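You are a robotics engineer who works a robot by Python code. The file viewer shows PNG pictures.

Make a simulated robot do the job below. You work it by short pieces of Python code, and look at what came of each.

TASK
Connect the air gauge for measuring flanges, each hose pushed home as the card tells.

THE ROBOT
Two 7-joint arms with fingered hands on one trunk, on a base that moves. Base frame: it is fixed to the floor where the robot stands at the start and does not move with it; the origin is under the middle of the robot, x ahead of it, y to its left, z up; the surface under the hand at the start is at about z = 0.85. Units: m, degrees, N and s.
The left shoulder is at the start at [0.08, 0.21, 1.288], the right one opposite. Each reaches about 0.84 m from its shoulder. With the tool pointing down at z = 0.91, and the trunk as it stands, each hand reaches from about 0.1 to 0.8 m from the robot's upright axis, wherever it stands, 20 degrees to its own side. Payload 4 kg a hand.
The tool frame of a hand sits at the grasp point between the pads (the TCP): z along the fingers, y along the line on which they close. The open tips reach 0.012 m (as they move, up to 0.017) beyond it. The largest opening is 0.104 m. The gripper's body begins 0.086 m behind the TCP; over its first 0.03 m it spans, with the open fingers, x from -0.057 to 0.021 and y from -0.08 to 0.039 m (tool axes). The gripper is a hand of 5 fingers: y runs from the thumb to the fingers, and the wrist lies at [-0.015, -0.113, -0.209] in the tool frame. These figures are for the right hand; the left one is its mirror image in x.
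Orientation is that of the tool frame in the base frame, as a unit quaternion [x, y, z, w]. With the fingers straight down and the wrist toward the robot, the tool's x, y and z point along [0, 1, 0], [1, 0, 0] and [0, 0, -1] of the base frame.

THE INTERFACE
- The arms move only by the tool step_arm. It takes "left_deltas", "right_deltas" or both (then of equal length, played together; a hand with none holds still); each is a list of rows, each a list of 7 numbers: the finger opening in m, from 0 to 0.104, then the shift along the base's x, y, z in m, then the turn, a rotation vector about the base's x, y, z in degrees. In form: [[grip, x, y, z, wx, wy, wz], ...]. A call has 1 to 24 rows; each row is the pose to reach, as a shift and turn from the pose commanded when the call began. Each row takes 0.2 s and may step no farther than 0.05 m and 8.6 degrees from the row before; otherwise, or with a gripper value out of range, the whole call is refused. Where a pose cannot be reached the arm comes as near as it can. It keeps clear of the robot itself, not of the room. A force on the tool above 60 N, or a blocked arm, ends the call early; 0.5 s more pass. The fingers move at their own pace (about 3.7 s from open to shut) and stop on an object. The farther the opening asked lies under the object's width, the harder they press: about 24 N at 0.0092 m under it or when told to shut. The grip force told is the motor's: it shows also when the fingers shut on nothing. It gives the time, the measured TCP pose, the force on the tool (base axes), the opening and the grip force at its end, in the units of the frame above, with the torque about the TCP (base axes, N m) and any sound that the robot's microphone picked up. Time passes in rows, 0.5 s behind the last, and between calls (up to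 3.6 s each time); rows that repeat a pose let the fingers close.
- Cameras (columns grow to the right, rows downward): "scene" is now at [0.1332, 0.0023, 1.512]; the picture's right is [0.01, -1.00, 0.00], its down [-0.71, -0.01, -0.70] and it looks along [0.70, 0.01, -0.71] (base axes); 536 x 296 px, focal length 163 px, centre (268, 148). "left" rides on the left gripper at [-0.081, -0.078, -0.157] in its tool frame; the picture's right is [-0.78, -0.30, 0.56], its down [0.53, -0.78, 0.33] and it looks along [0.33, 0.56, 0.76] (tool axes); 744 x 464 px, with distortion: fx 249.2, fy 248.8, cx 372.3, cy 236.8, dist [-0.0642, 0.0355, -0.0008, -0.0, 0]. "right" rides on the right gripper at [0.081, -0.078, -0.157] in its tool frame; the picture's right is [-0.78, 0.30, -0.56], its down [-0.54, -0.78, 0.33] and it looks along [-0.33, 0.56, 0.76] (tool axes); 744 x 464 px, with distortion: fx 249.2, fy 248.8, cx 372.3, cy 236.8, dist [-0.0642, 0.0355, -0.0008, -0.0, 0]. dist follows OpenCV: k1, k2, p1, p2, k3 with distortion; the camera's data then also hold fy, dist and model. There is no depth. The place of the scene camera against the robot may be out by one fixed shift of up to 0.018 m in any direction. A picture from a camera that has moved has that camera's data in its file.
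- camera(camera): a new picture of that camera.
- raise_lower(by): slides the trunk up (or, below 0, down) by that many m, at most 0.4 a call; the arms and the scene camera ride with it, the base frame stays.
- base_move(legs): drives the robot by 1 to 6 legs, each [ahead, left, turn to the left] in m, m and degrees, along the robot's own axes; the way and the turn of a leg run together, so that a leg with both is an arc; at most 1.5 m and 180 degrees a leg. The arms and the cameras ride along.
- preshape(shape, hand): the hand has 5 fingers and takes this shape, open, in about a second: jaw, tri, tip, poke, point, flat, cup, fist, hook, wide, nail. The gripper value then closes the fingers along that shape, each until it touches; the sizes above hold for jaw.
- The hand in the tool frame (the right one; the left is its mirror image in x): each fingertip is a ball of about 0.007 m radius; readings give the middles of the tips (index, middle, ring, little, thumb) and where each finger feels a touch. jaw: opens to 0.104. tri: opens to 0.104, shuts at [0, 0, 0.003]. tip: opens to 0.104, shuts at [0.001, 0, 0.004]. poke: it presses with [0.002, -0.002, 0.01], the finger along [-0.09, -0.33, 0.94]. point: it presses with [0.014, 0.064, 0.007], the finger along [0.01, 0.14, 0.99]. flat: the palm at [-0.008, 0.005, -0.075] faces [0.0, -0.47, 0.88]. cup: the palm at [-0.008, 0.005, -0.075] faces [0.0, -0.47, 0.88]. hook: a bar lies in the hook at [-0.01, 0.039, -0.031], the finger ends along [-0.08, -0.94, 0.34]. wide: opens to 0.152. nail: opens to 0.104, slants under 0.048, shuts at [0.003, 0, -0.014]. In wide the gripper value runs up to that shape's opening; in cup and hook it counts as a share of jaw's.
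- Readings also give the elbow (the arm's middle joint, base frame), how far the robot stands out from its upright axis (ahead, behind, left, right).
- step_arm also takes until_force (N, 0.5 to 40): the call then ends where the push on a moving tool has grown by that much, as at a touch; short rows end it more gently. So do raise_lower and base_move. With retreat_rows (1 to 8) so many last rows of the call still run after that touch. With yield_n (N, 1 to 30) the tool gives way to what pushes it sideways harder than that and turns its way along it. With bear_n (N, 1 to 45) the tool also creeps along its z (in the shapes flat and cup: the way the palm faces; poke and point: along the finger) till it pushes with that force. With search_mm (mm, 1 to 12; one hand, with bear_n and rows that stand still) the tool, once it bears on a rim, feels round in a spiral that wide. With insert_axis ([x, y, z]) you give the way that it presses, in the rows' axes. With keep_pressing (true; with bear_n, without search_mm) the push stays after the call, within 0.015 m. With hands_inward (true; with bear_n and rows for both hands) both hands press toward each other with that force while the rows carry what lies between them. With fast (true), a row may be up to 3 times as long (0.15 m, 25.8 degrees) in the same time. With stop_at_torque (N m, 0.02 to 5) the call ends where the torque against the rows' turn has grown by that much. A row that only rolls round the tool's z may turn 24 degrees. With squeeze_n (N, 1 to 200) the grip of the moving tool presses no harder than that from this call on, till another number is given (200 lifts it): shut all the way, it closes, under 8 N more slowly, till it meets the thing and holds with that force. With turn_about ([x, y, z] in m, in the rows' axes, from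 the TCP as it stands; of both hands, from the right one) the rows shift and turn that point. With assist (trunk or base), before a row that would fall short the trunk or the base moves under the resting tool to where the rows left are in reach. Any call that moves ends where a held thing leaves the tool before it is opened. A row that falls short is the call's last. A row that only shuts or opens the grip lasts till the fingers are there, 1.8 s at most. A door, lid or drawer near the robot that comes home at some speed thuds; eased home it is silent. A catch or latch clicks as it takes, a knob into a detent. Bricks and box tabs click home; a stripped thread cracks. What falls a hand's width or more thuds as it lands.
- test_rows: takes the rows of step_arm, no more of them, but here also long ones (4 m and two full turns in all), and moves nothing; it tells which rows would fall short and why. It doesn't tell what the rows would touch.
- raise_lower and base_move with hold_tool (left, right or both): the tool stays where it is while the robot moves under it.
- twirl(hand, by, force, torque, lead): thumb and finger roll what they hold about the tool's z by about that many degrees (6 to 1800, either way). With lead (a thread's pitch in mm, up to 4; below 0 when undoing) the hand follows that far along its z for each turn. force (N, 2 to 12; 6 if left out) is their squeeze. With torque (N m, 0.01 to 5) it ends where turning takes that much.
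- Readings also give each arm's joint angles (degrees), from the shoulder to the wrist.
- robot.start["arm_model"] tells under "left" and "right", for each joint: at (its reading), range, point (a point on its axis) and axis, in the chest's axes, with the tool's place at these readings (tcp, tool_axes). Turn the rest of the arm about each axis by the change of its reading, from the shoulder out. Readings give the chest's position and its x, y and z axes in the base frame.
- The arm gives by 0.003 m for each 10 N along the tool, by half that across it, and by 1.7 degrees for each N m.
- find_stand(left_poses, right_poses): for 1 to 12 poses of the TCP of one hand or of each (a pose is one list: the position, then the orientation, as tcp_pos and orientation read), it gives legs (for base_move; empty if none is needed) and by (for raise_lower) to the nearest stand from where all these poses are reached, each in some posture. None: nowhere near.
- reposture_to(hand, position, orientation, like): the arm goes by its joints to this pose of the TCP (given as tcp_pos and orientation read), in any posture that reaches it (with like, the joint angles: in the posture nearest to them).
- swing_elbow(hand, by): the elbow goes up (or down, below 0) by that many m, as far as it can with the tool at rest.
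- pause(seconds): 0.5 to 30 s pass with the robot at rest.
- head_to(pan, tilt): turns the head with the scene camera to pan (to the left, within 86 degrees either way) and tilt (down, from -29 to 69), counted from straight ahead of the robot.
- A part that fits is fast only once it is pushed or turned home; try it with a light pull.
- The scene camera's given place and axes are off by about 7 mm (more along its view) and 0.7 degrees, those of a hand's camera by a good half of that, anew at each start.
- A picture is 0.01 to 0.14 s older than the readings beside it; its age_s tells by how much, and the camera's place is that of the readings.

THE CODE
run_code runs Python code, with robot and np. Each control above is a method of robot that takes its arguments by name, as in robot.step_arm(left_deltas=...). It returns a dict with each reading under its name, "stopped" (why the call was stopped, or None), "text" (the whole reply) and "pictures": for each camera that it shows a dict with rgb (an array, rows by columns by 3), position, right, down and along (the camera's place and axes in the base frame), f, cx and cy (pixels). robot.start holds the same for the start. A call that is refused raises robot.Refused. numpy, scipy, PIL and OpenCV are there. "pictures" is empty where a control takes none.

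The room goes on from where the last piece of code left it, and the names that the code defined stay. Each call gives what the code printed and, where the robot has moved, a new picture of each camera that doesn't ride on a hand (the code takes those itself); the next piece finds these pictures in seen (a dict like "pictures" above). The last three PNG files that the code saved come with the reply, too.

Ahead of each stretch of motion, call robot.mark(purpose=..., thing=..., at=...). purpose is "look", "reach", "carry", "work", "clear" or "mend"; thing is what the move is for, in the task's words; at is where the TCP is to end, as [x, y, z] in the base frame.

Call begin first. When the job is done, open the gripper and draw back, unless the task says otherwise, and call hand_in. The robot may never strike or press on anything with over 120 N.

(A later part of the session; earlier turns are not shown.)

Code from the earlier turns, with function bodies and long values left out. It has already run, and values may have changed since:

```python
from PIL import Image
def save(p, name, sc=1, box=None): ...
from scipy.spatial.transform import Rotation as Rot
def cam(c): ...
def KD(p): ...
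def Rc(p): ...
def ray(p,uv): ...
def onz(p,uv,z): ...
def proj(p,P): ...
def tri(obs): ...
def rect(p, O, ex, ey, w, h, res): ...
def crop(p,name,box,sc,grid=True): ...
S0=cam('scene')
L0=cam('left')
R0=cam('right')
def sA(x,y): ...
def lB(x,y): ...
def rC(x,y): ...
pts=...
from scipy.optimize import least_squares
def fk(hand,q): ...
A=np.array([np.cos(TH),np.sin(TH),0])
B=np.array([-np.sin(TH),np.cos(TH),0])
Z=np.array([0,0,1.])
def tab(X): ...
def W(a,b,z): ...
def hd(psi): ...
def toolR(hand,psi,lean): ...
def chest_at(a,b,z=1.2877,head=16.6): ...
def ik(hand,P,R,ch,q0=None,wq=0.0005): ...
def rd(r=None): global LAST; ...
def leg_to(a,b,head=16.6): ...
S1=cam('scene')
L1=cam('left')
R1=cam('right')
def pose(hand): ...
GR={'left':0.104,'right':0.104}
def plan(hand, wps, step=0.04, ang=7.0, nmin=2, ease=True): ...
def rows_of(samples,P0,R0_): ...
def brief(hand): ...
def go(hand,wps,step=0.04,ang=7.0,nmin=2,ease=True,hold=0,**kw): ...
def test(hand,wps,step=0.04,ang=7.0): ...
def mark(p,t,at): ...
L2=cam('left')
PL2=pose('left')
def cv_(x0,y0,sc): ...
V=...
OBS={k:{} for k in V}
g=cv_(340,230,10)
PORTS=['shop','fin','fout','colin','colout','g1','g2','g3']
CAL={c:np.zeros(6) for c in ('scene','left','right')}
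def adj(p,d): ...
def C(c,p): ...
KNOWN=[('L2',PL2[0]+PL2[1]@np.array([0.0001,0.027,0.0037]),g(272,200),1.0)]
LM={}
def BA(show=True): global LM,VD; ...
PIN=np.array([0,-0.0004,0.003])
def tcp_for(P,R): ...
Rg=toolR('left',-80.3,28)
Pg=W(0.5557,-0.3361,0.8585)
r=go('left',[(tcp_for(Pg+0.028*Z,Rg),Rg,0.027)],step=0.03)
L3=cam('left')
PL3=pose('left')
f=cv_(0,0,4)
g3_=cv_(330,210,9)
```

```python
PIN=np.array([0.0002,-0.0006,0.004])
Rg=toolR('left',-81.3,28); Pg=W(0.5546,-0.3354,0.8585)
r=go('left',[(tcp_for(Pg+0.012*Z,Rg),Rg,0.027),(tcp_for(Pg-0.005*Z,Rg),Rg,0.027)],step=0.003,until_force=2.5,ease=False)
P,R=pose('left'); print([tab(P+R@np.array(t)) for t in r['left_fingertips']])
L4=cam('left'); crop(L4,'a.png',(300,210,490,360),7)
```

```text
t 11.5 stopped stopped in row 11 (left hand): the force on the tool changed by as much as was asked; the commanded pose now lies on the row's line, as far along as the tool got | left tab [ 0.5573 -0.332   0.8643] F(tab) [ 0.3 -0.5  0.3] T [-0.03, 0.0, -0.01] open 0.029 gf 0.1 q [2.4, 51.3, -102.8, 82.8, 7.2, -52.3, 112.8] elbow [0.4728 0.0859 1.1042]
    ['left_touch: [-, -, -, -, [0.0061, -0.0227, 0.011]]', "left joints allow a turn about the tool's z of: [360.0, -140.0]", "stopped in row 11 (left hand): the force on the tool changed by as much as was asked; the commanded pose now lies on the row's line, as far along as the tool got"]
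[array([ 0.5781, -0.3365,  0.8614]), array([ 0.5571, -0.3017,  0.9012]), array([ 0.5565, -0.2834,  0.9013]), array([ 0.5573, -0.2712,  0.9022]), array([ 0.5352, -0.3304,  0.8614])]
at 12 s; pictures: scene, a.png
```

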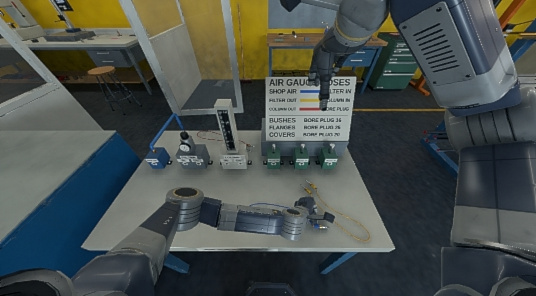

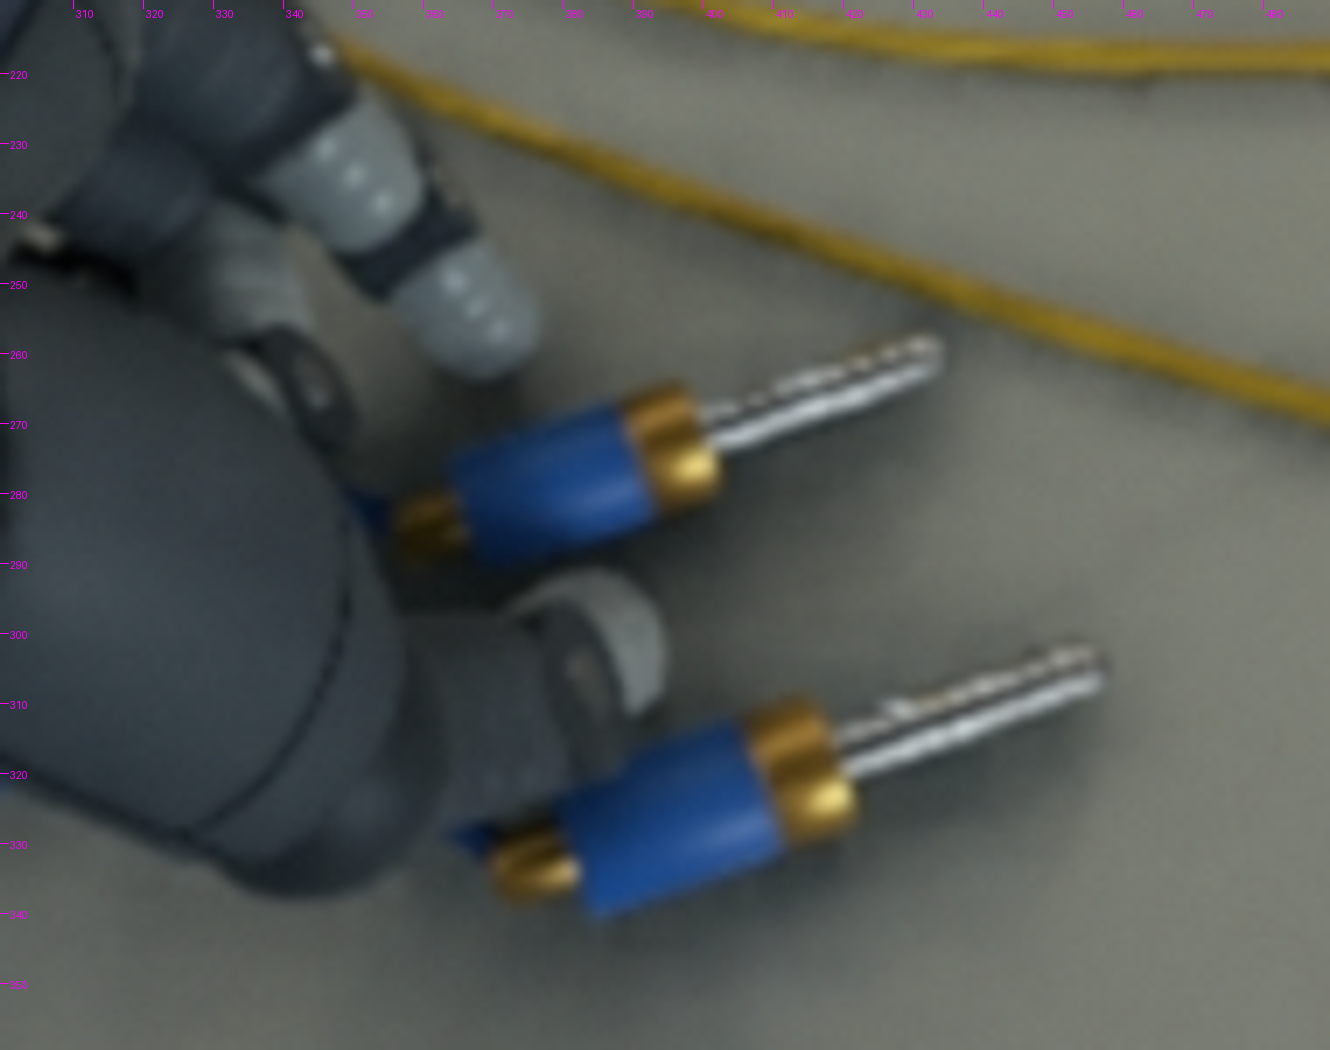

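```python
P,R=pose('left'); d=-0.0015*A-0.0012*B-0.0008*Z
r=rd(robot.step_arm(left_deltas=[[0.02,*map(float,d),0,0,0],[0.0,*map(float,d),0,0,0],[0.0,*map(float,d),0,0,0]])); GR['left']=0.0; brief('left')
print(r['left_fingertips'])
L5=cam('left'); crop(L5,'a.png',(300,210,490,360),7)
```

```text
t 12.8 stopped None | left tab [ 0.5572 -0.3325  0.8633] F(tab) [ 0.2 -1.5  3. ] T [0.0, -0.02, 0.03] open 0.0125 gf 23.8 q [2.3, 51.2, -102.8, 82.7, 7.2, -52.3, 112.9] elbow [0.4728 0.0859 1.1042]
    ['left_mean force: [0.4, -0.57, 0.66]', 'left_touch: [[-0.0008, 0.0066, 0.0035], -, -, -, [0.0012, -0.0057, 0.0033]]', 'right_mean force: [0.15, -0.04, 0.17]', "left joints allow a turn about the tool's z of: [360.0, -140.0]"]
[[-0.002, 0.0095, 0.0025], [0.0083, -0.0039, -0.0566], [0.0247, -0.007, -0.0637], [0.0358, -0.0072, -0.0696], [0.0013, -0.01, 0.0013]]
at 13 s; pictures: scene, a.png
```

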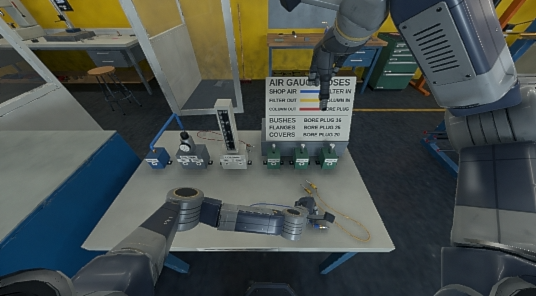

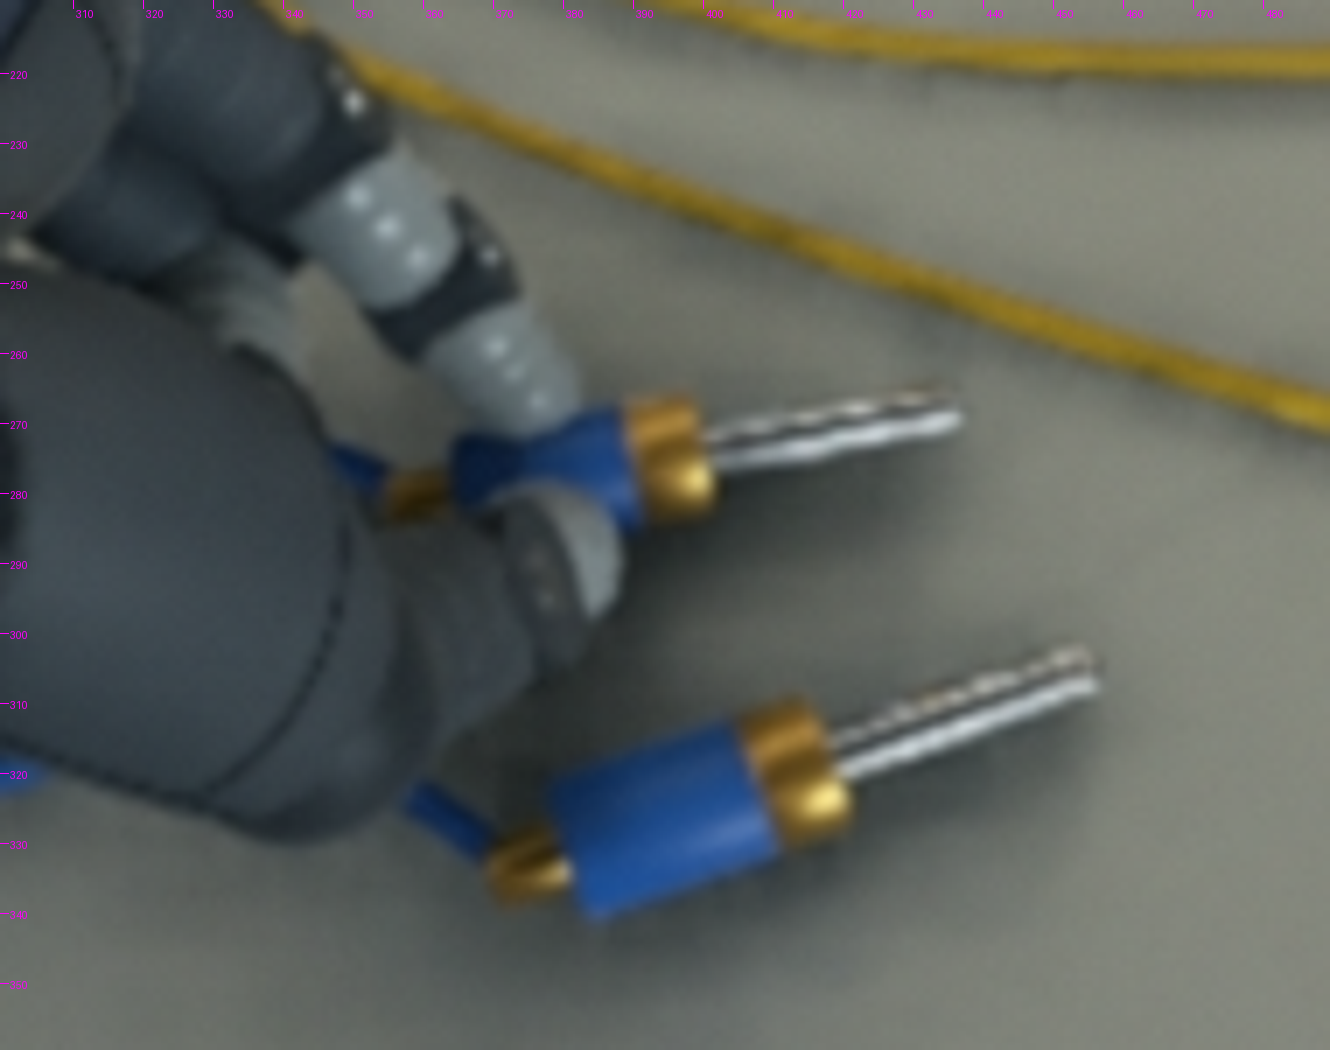

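```python
g5=cv_(300,210,7); PL5=pose('left')
for z in (0.858,0.8595):
    tip=onz(C('left',L5),g5(957,407),z); tail=onz(C('left',L5),g5(383,500),z); sh=onz(C('left',L5),g5(708,452),z)
    print(tab(tip),tab(sh),tab(tail),np.linalg.norm(tip-tail),np.degrees(np.arctan2(*(tip-tail)[[1,0]])), tab(onz(C('left',L5),g5(665,820),z)))
    print('tool',(PL5[1].T@(tip-PL5[0])).round(4),(PL5[1].T@(tail-PL5[0])).round(4))
mark('carry','blue hose to SHOP AIR',LM['shop']-0.065*A)
P,R=pose('left')
r=go('left',[(P+0.045*Z+0.01*B,R,0.0)],step=0.012)
L6=cam('left'); PL6=pose('left'); crop(L6,'a.png',(300,210,490,360),7); print(r['left_fingertips'])
R6=cam('right'); crop(R6,'b.png',(200,320,320,440),9)
```

```text
[ 0.5426 -0.3803  0.858 ] [ 0.5511 -0.3531  0.858 ] [ 0.5633 -0.3178  0.858 ] 0.06582178443900646 -91.70137703652571 [ 0.5172 -0.33    0.858 ]
tool [-0.0412 -0.0081  0.0278] [ 0.016   0.0039 -0.0025]
[ 0.542  -0.3798  0.8595] [ 0.5504 -0.3529  0.8595] [ 0.5625 -0.3179  0.8595] 0.06527914728848676 -91.70137703652573 [ 0.5169 -0.3299  0.8595]
tool [-0.0415 -0.0087  0.0263] [ 0.0152  0.0032 -0.0038]
t 14.6 stopped stopped in row 6 (left hand): the held thing left the tool; the commanded pose is now the measured one | left tab [ 0.5577 -0.3236  0.9063] F(tab) [-0.1 -0.5  0.3] T [-0.03, 0.0, 0.03] open 0.0047 gf 0.0 q [5.2, 55.2, -101.3, 90.6, 12.2, -57.6, 109.7] elbow [0.4827 0.0993 1.12  ]
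    ["left joints allow a turn about the tool's z of: [360.0, -130.0]", 'stopped in row 6 (left hand): the held thing left the tool; the commanded pose is now the measured one']
[[-0.0024, 0.0073, 0.0025], [0.0087, -0.0043, -0.0528], [0.0249, -0.0058, -0.061], [0.0366, -0.008, -0.0669], [0.0004, -0.006, 0.0024]]
at 15 s; pictures: scene, a.png, b.png
```

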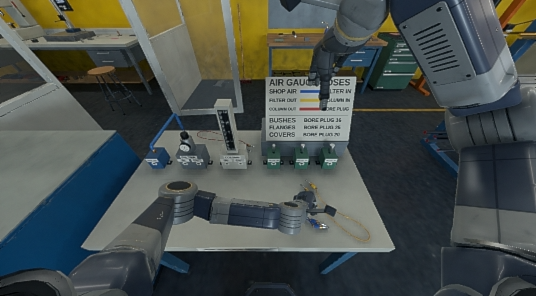

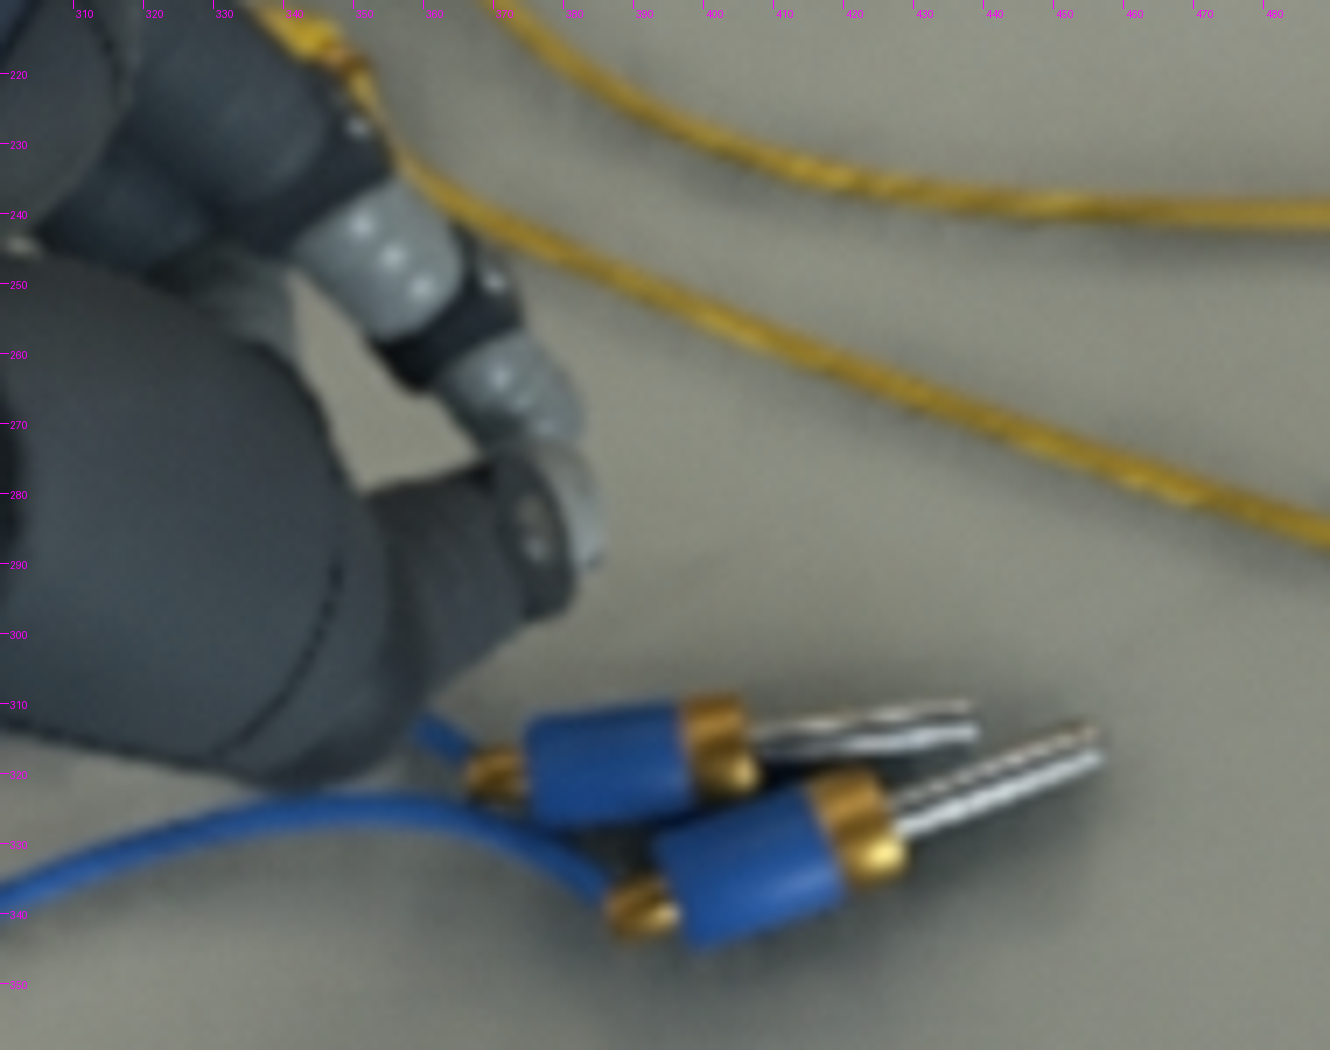

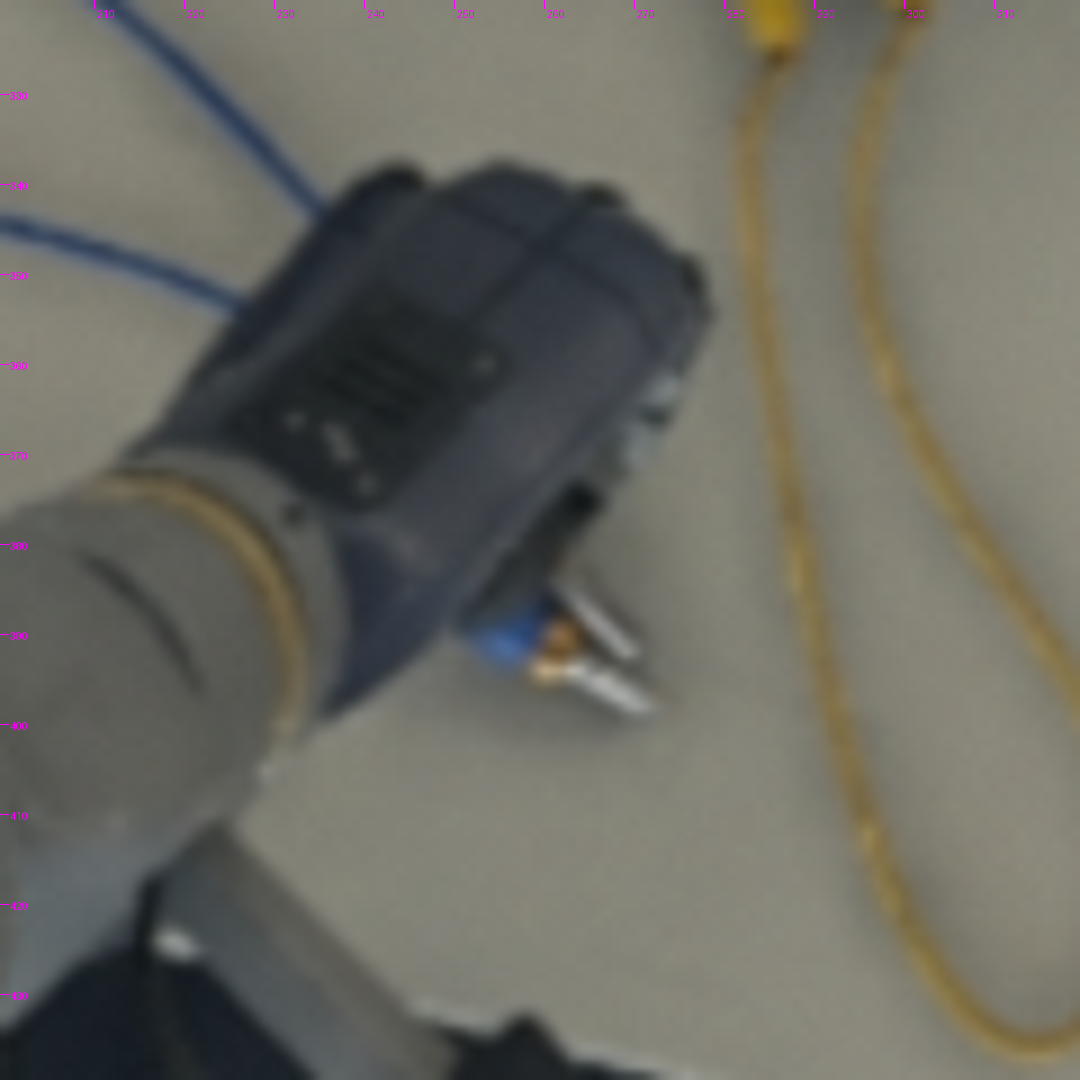

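```python
from PIL import ImageDraw
def top(c,p,name,a0,a1,b0,b1,z=0.858,res=0.0002,st=0.01):
    im=Image.fromarray(rect(C(c,p),W(a1,b1,z),-B,-A,b1-b0,a1-a0,res)); d=ImageDraw.Draw(im)
    for a in np.arange(np.ceil(a0/st)*st,a1,st):
        y=(a1-a)/res; d.line([0,y,10,y],fill=(255,0,255)); d.text((12,y-5),'%.2f'%a,fill=(255,0,255))
        for b in np.arange(np.ceil(b0/st)*st,b1,st): d.point([(b1-b)/res,y],fill=(255,0,255))
    for b in np.arange(np.ceil(b0/st)*st,b1,st):
        x=(b1-b)/res; d.line([x,0,x,10],fill=(255,0,255)); d.text((x-12,12),'%.2f'%b,fill=(255,0,255))
    im.save(name); return lambda x,y:W(a1-y*res,b1-x*res,z)
t6=top('left',L6,'a.png',0.47,0.61,-0.41,-0.21)
top('right',R6,'b.png',0.44,0.72,-0.45,-0.05,res=0.0004,st=0.02)
top('scene',cam('scene'),'c.png',0.44,0.72,-0.45,-0.05,res=0.0004,st=0.02)
```

```text
at 15 s; pictures: a.png, b.png, c.png
```

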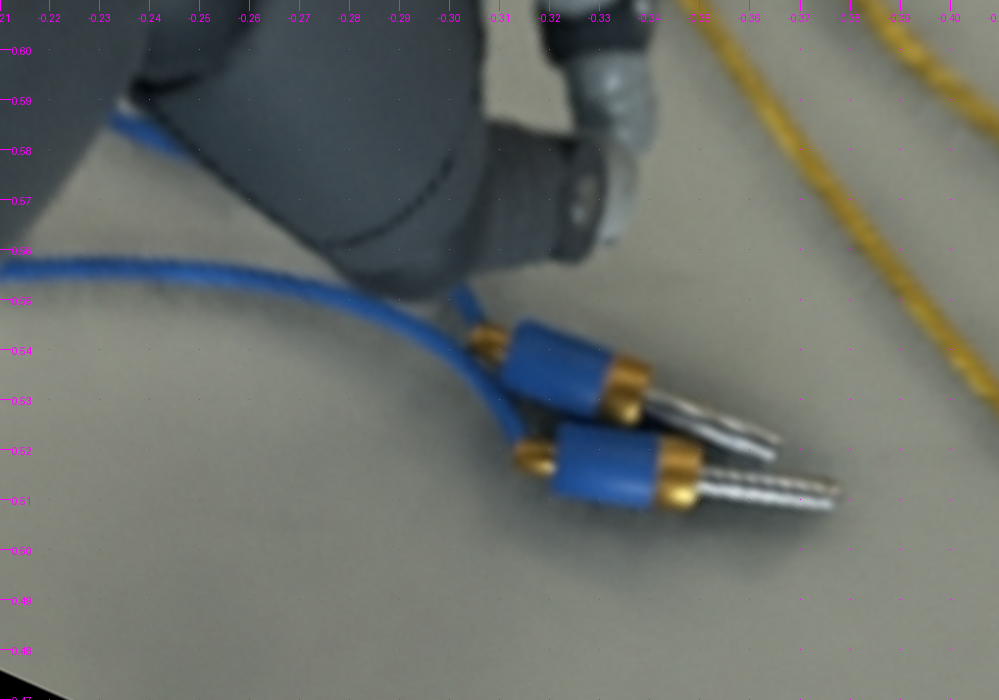

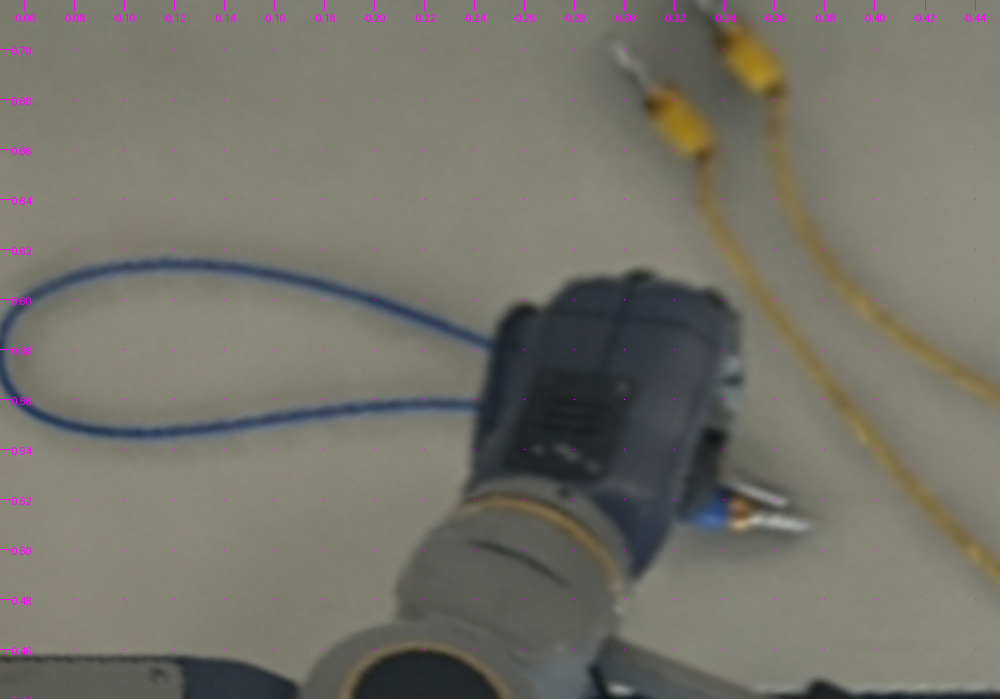

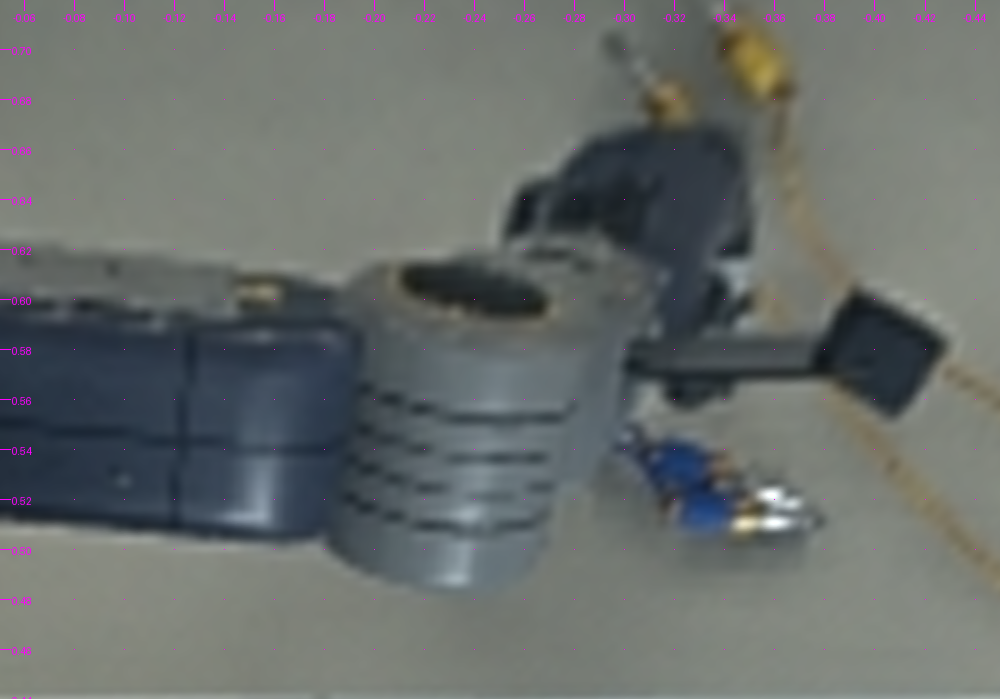

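```python
mark('mend','blue hose plug that slipped',W(0.555,-0.32,0.85))
r=rd(robot.preshape(shape='nail',hand='left')); GR['left']=0.104; print(r['left_fingertips'],r['left_opening'])
Rg=toolR('left',-88,10)
r=go('left',[(W(0.538,-0.317,0.89),Rg,0.026)],nmin=12,ease=False,hold=1)
print(r['left_fingertips'])
L7=cam('left'); PL7=pose('left'); crop(L7,'a.png',(270,190,490,370),6)
print(proj(C('left',L7),[PL7[0]+PL7[1]@np.array(t) for t in r['left_fingertips']]))
S7=cam('scene'); crop(S7,'b.png',(260,160,370,250),10)
R7=cam('right'); crop(R7,'c.png',(200,320,320,440),9)
```

```text
[[0.0005, 0.054, 0.0049], [0.0082, -0.0043, -0.0458], [0.0246, -0.0066, -0.0556], [0.0355, -0.0092, -0.0623], [-0.0002, -0.0571, 0.0015]] 0.0975
t 18.7 stopped None | left tab [ 0.5378 -0.3168  0.8904] F(tab) [-0.2  0.4 -0.8] T [0.02, 0.0, -0.02] open 0.0286 gf 0.1 q [-5.8, 61.2, -101.9, 87.1, 22.1, -69.6, 99.3] elbow [0.5015 0.0537 1.1457]
    ["left joints allow a turn about the tool's z of: [190.0, -130.0]"]
[[-0.0018, 0.021, -0.013], [0.0081, -0.0036, -0.0477], [0.0246, -0.0066, -0.0556], [0.0355, -0.0092, -0.0623], [-0.0025, -0.023, -0.0143]]
[[357.66827949 249.06263572]
 [323.13541601 272.61890571]
 [296.6013566  286.55702357]
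 [276.95231417 296.41220856]
 [374.50320378 300.31798262]]
at 19 s; pictures: scene, a.png, b.png, c.png
```

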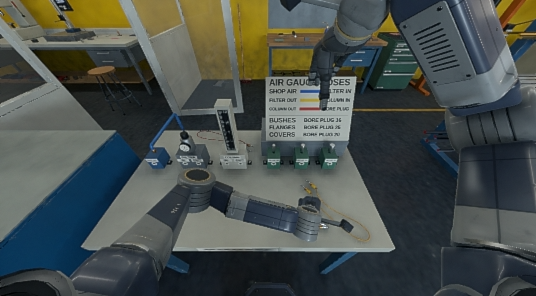

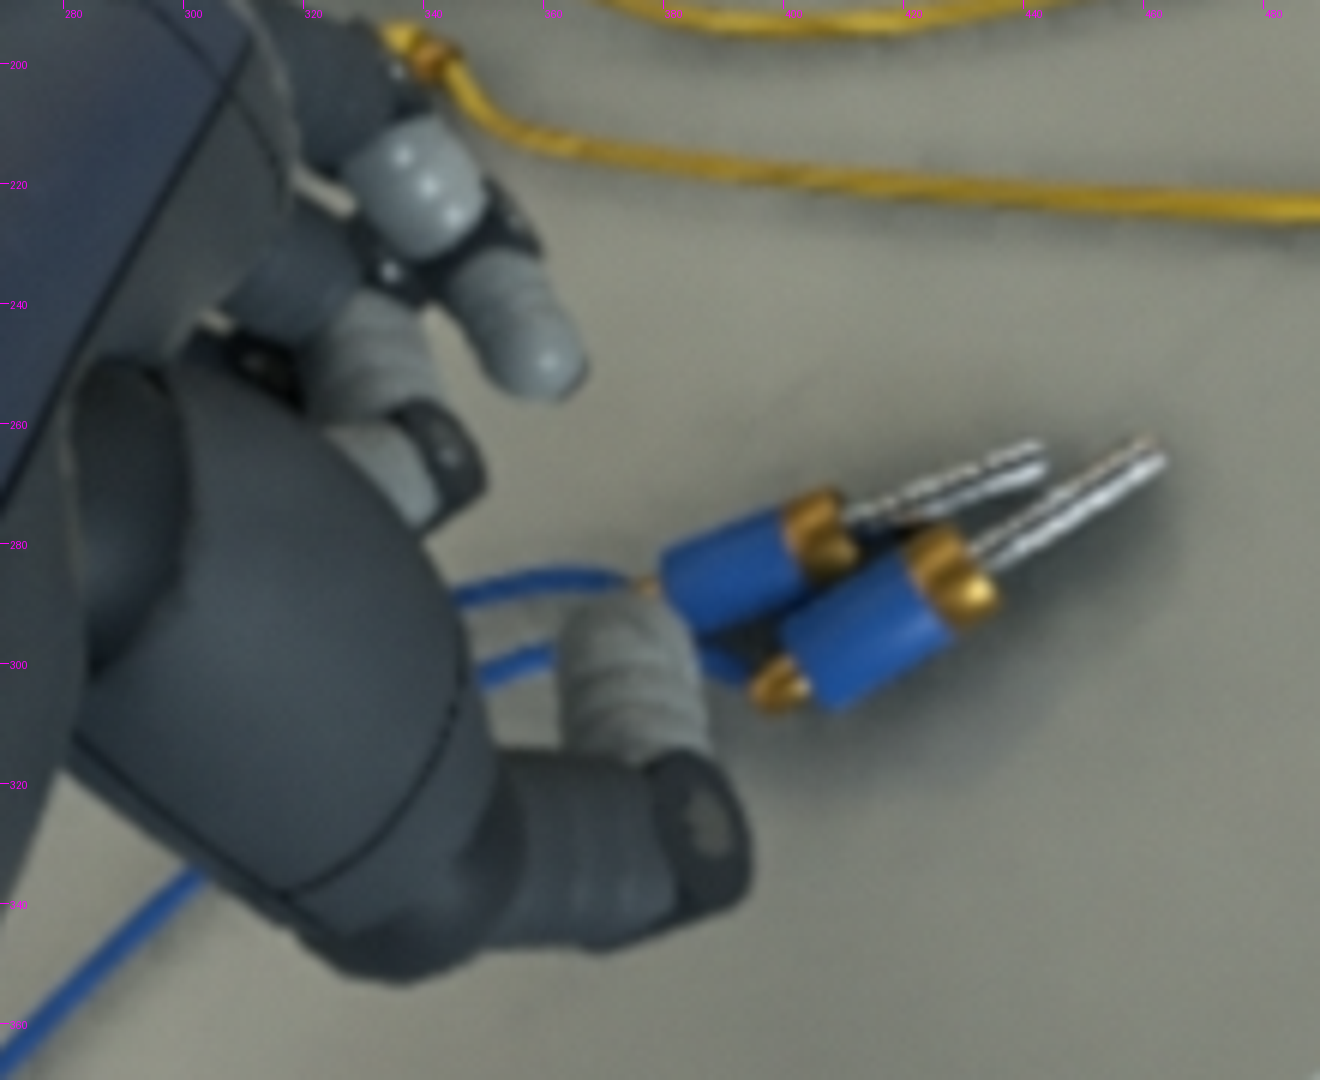

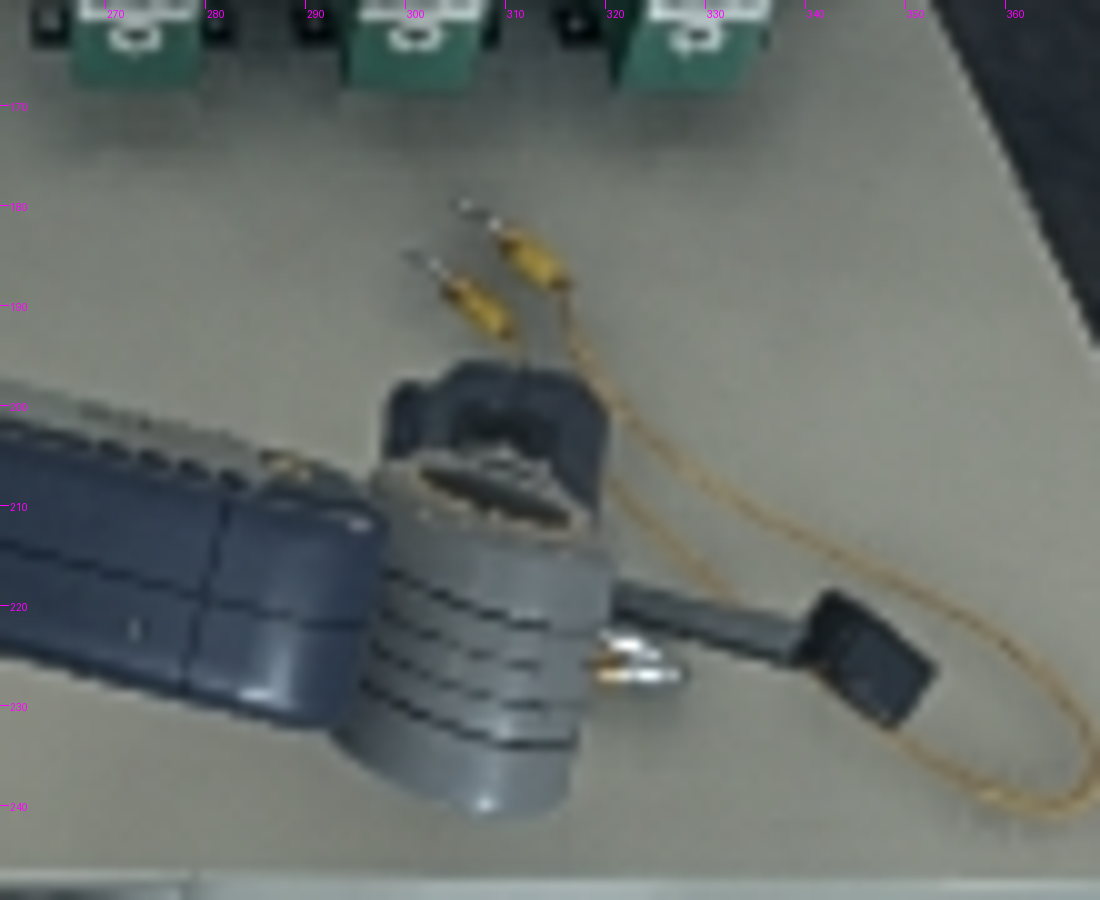

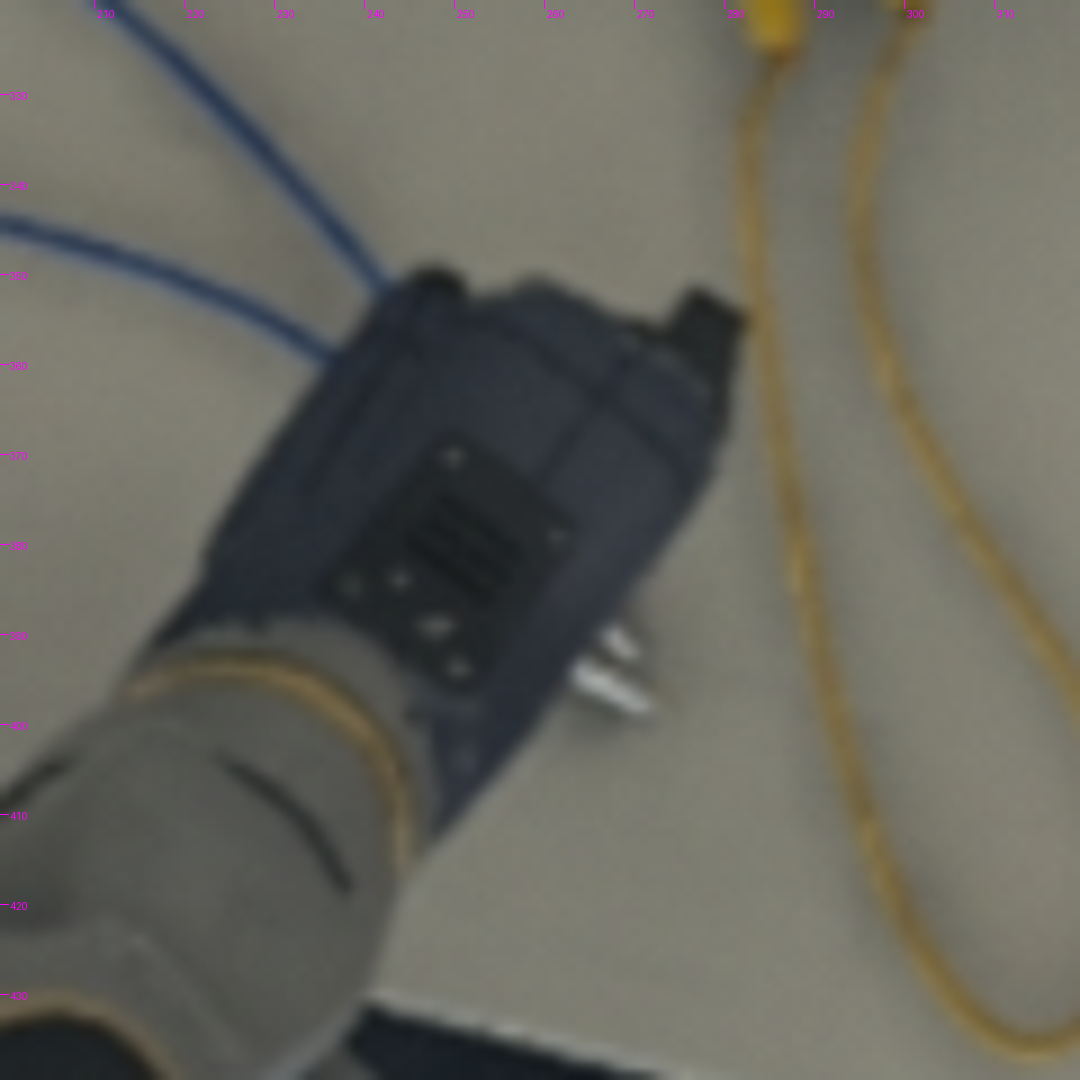

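```python
t7=top('left',L7,'b.png',0.49,0.58,-0.39,-0.27,res=0.00015)
NP=np.array([-0.0022,-0.001,-0.0136])
Rg=toolR('left',-93,0); Pg=W(0.5373,-0.3182,0.858)
r=go('left',[(Pg+0.017*Z-Rg@NP,Rg,0.019)],step=0.01,ang=4)
print(r['left_fingertips'])
L8=cam('left'); PL8=pose('left'); crop(L8,'a.png',(300,210,490,360),7)
print([tab(PL8[0]+PL8[1]@np.array(r['left_fingertips'][i])) for i in (0,4)])
t8=top('left',L8,'c.png',0.49,0.58,-0.39,-0.27,res=0.00015)
```

```text
t 20.2 stopped None | left tab [ 0.5385 -0.3172  0.8623] F(tab) [-0.6  0.8  0.2] T [0.01, 0.02, 0.03] open 0.0198 gf 0.0 q [-12.6, 62.3, -104.2, 79.8, 24.8, -70.6, 93.5] elbow [0.5019 0.0188 1.1508]
    ["left joints allow a turn about the tool's z of: [50.0, -100.0]"]
[[-0.003, 0.0169, -0.0138], [0.0081, -0.0036, -0.0477], [0.0253, -0.0061, -0.0551], [0.0363, -0.0074, -0.0626], [-0.0018, -0.0179, -0.0148]]
[array([ 0.5535, -0.3256,  0.8761]), array([ 0.5211, -0.3128,  0.8771])]
at 20 s; pictures: scene, b.png, a.png, c.png
```

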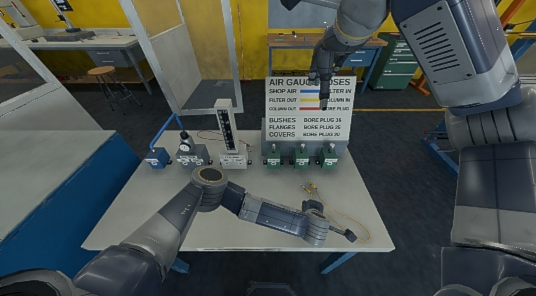

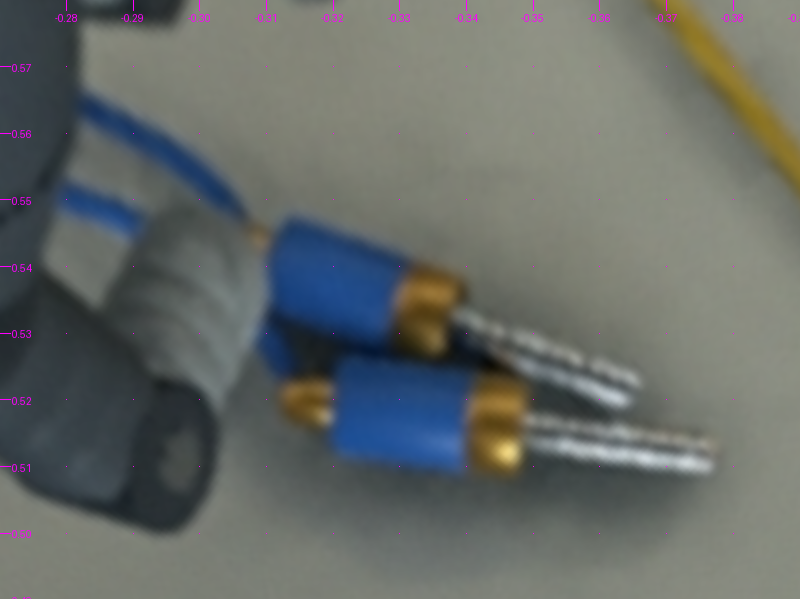

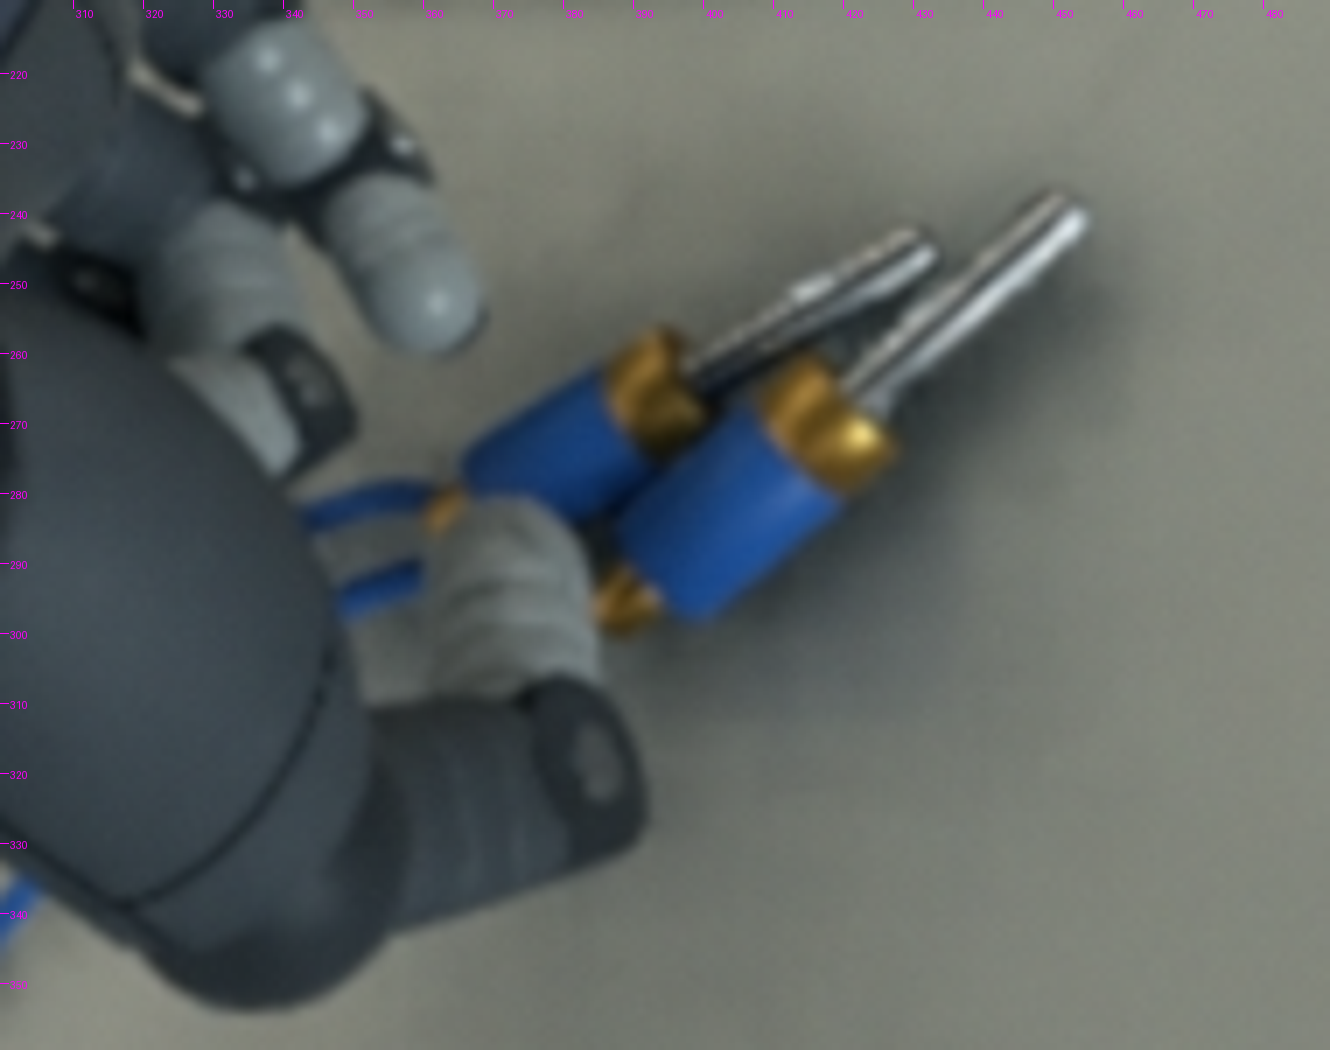

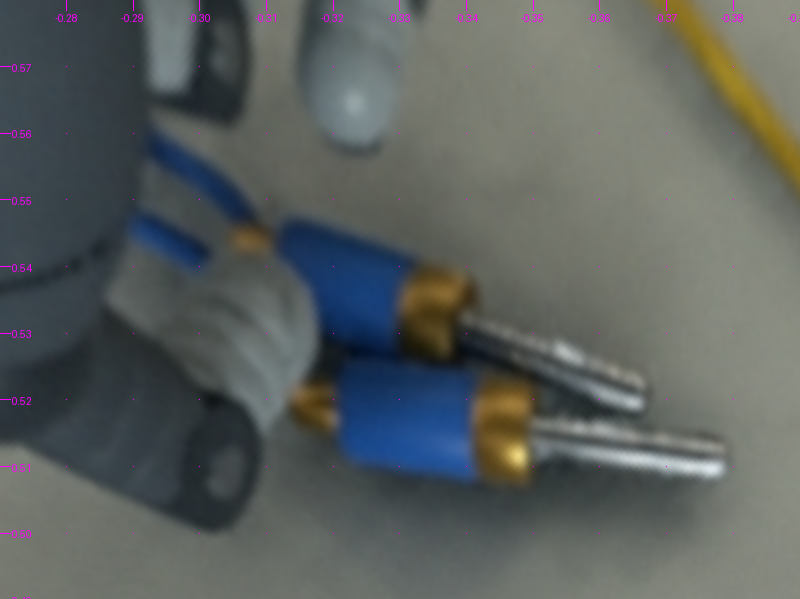

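```python
Rg=toolR('left',-81.5,0); IX=np.array([-0.003,0.0169,-0.0138]); NP=np.array([-0.0024,-0.0005,-0.0143])
mark('mend','blue hose plug, parting it from the other',W(0.5175,-0.331,0.845))
r=go('left',[(W(0.5235,-0.377,0.872)-Rg@IX,Rg,0.019)],step=0.02,ang=4)
r=go('left',[(W(0.5235,-0.377,0.854)-Rg@IX,Rg,0.019)],step=0.003,until_force=2.5,ease=False)
L9=cam('left'); PL9=pose('left'); crop(L9,'a.png',(250,210,440,380),6)
print([tab(PL9[0]+PL9[1]@np.array(r['left_fingertips'][i])) for i in (0,4)])
```

```text
t 21.7 stopped None | left tab [ 0.508  -0.3718  0.8573] F(tab) [-0.2  0.4 -0.6] T [-0.01, -0.04, -0.01] open 0.0198 gf 0.0 q [-30.9, 61.0, -95.9, 65.3, 27.5, -79.2, 102.7] elbow [ 0.4743 -0.0633  1.1449]
    ["left joints allow a turn about the tool's z of: [70.0, -60.0]"]
t 23.7 stopped stopped in row 6 (left hand): the force on the tool changed by as much as was asked; the commanded pose now lies on the row's line, as far along as the tool got | left tab [ 0.5062 -0.3724  0.8428] F(tab) [-0.1  0.2  0. ] T [0.04, -0.01, -0.01] open 0.0196 gf 0.1 q [-31.6, 59.5, -96.0, 63.3, 26.4, -77.6, 103.1] elbow [ 0.4692 -0.0632  1.1386]
    ["left joints allow a turn about the tool's z of: [70.0, -60.0]", "stopped in row 6 (left hand): the force on the tool changed by as much as was asked; the commanded pose now lies on the row's line, as far along as the tool got"]
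[array([ 0.5225, -0.3779,  0.8565]), array([ 0.4889, -0.3727,  0.8574])]
at 24 s; pictures: scene, a.png
```

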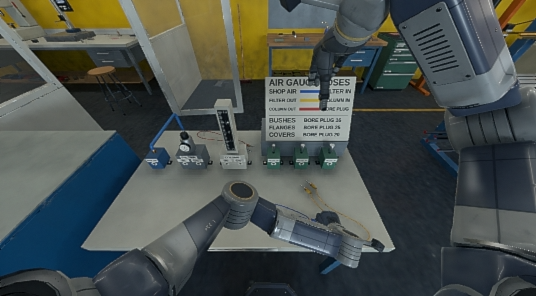

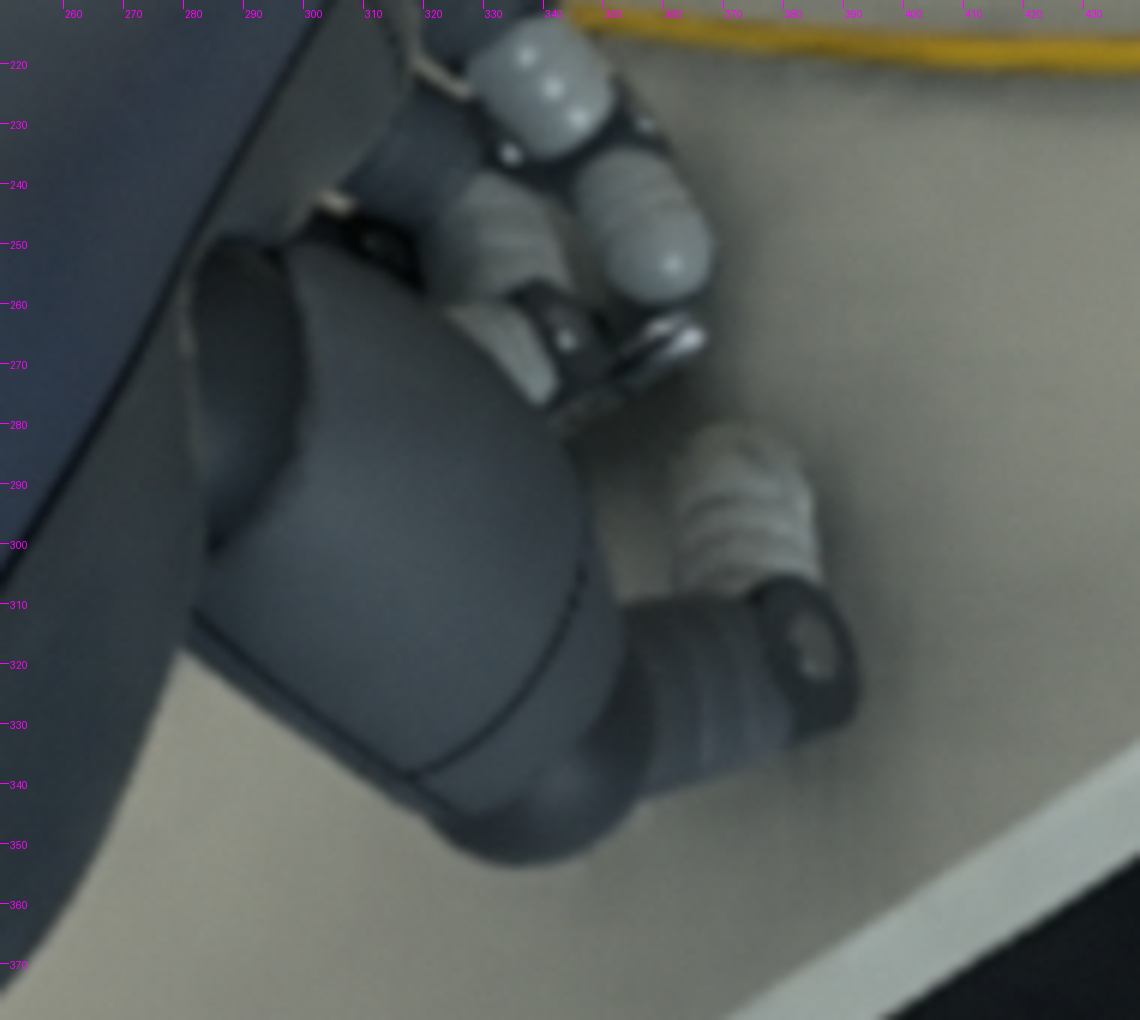

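```python
Pg=W(0.5172,-0.332,0.859)
r=go('left',[(W(0.5235,-0.374,0.8585)-Rg@IX,Rg,0.019),(Pg-Rg@NP,Rg,0.019)],step=0.005,until_force=5,ease=False)
L10=cam('left'); PL10=pose('left'); crop(L10,'a.png',(280,190,470,370),6)
print([tab(PL10[0]+PL10[1]@np.array(r['left_fingertips'][i])) for i in (0,4)])
t10=top('left',L10,'c.png',0.47,0.58,-0.39,-0.27,res=0.00015)
top('right',cam('right'),'b.png',0.44,0.72,-0.45,-0.05,res=0.0004,st=0.02)
```

```text
t 26.0 stopped None | left tab [ 0.5166 -0.3286  0.8441] F(tab) [ 0.5 -0.9  0.3] T [0.01, 0.01, -0.01] open 0.0199 gf 0.1 q [-21.0, 58.6, -100.4, 73.6, 23.7, -78.5, 103.8] elbow [ 0.4852 -0.017   1.1351]
    ['left_touch: [[-0.001, 0.0108, -0.0134], -, -, -, [-0.0028, -0.0108, -0.0141]]', "left joints allow a turn about the tool's z of: [70.0, -90.0]"]
[array([ 0.5329, -0.334 ,  0.8579]), array([ 0.4983, -0.3277,  0.8592])]
at 26 s; pictures: scene, a.png, c.png, b.png
```

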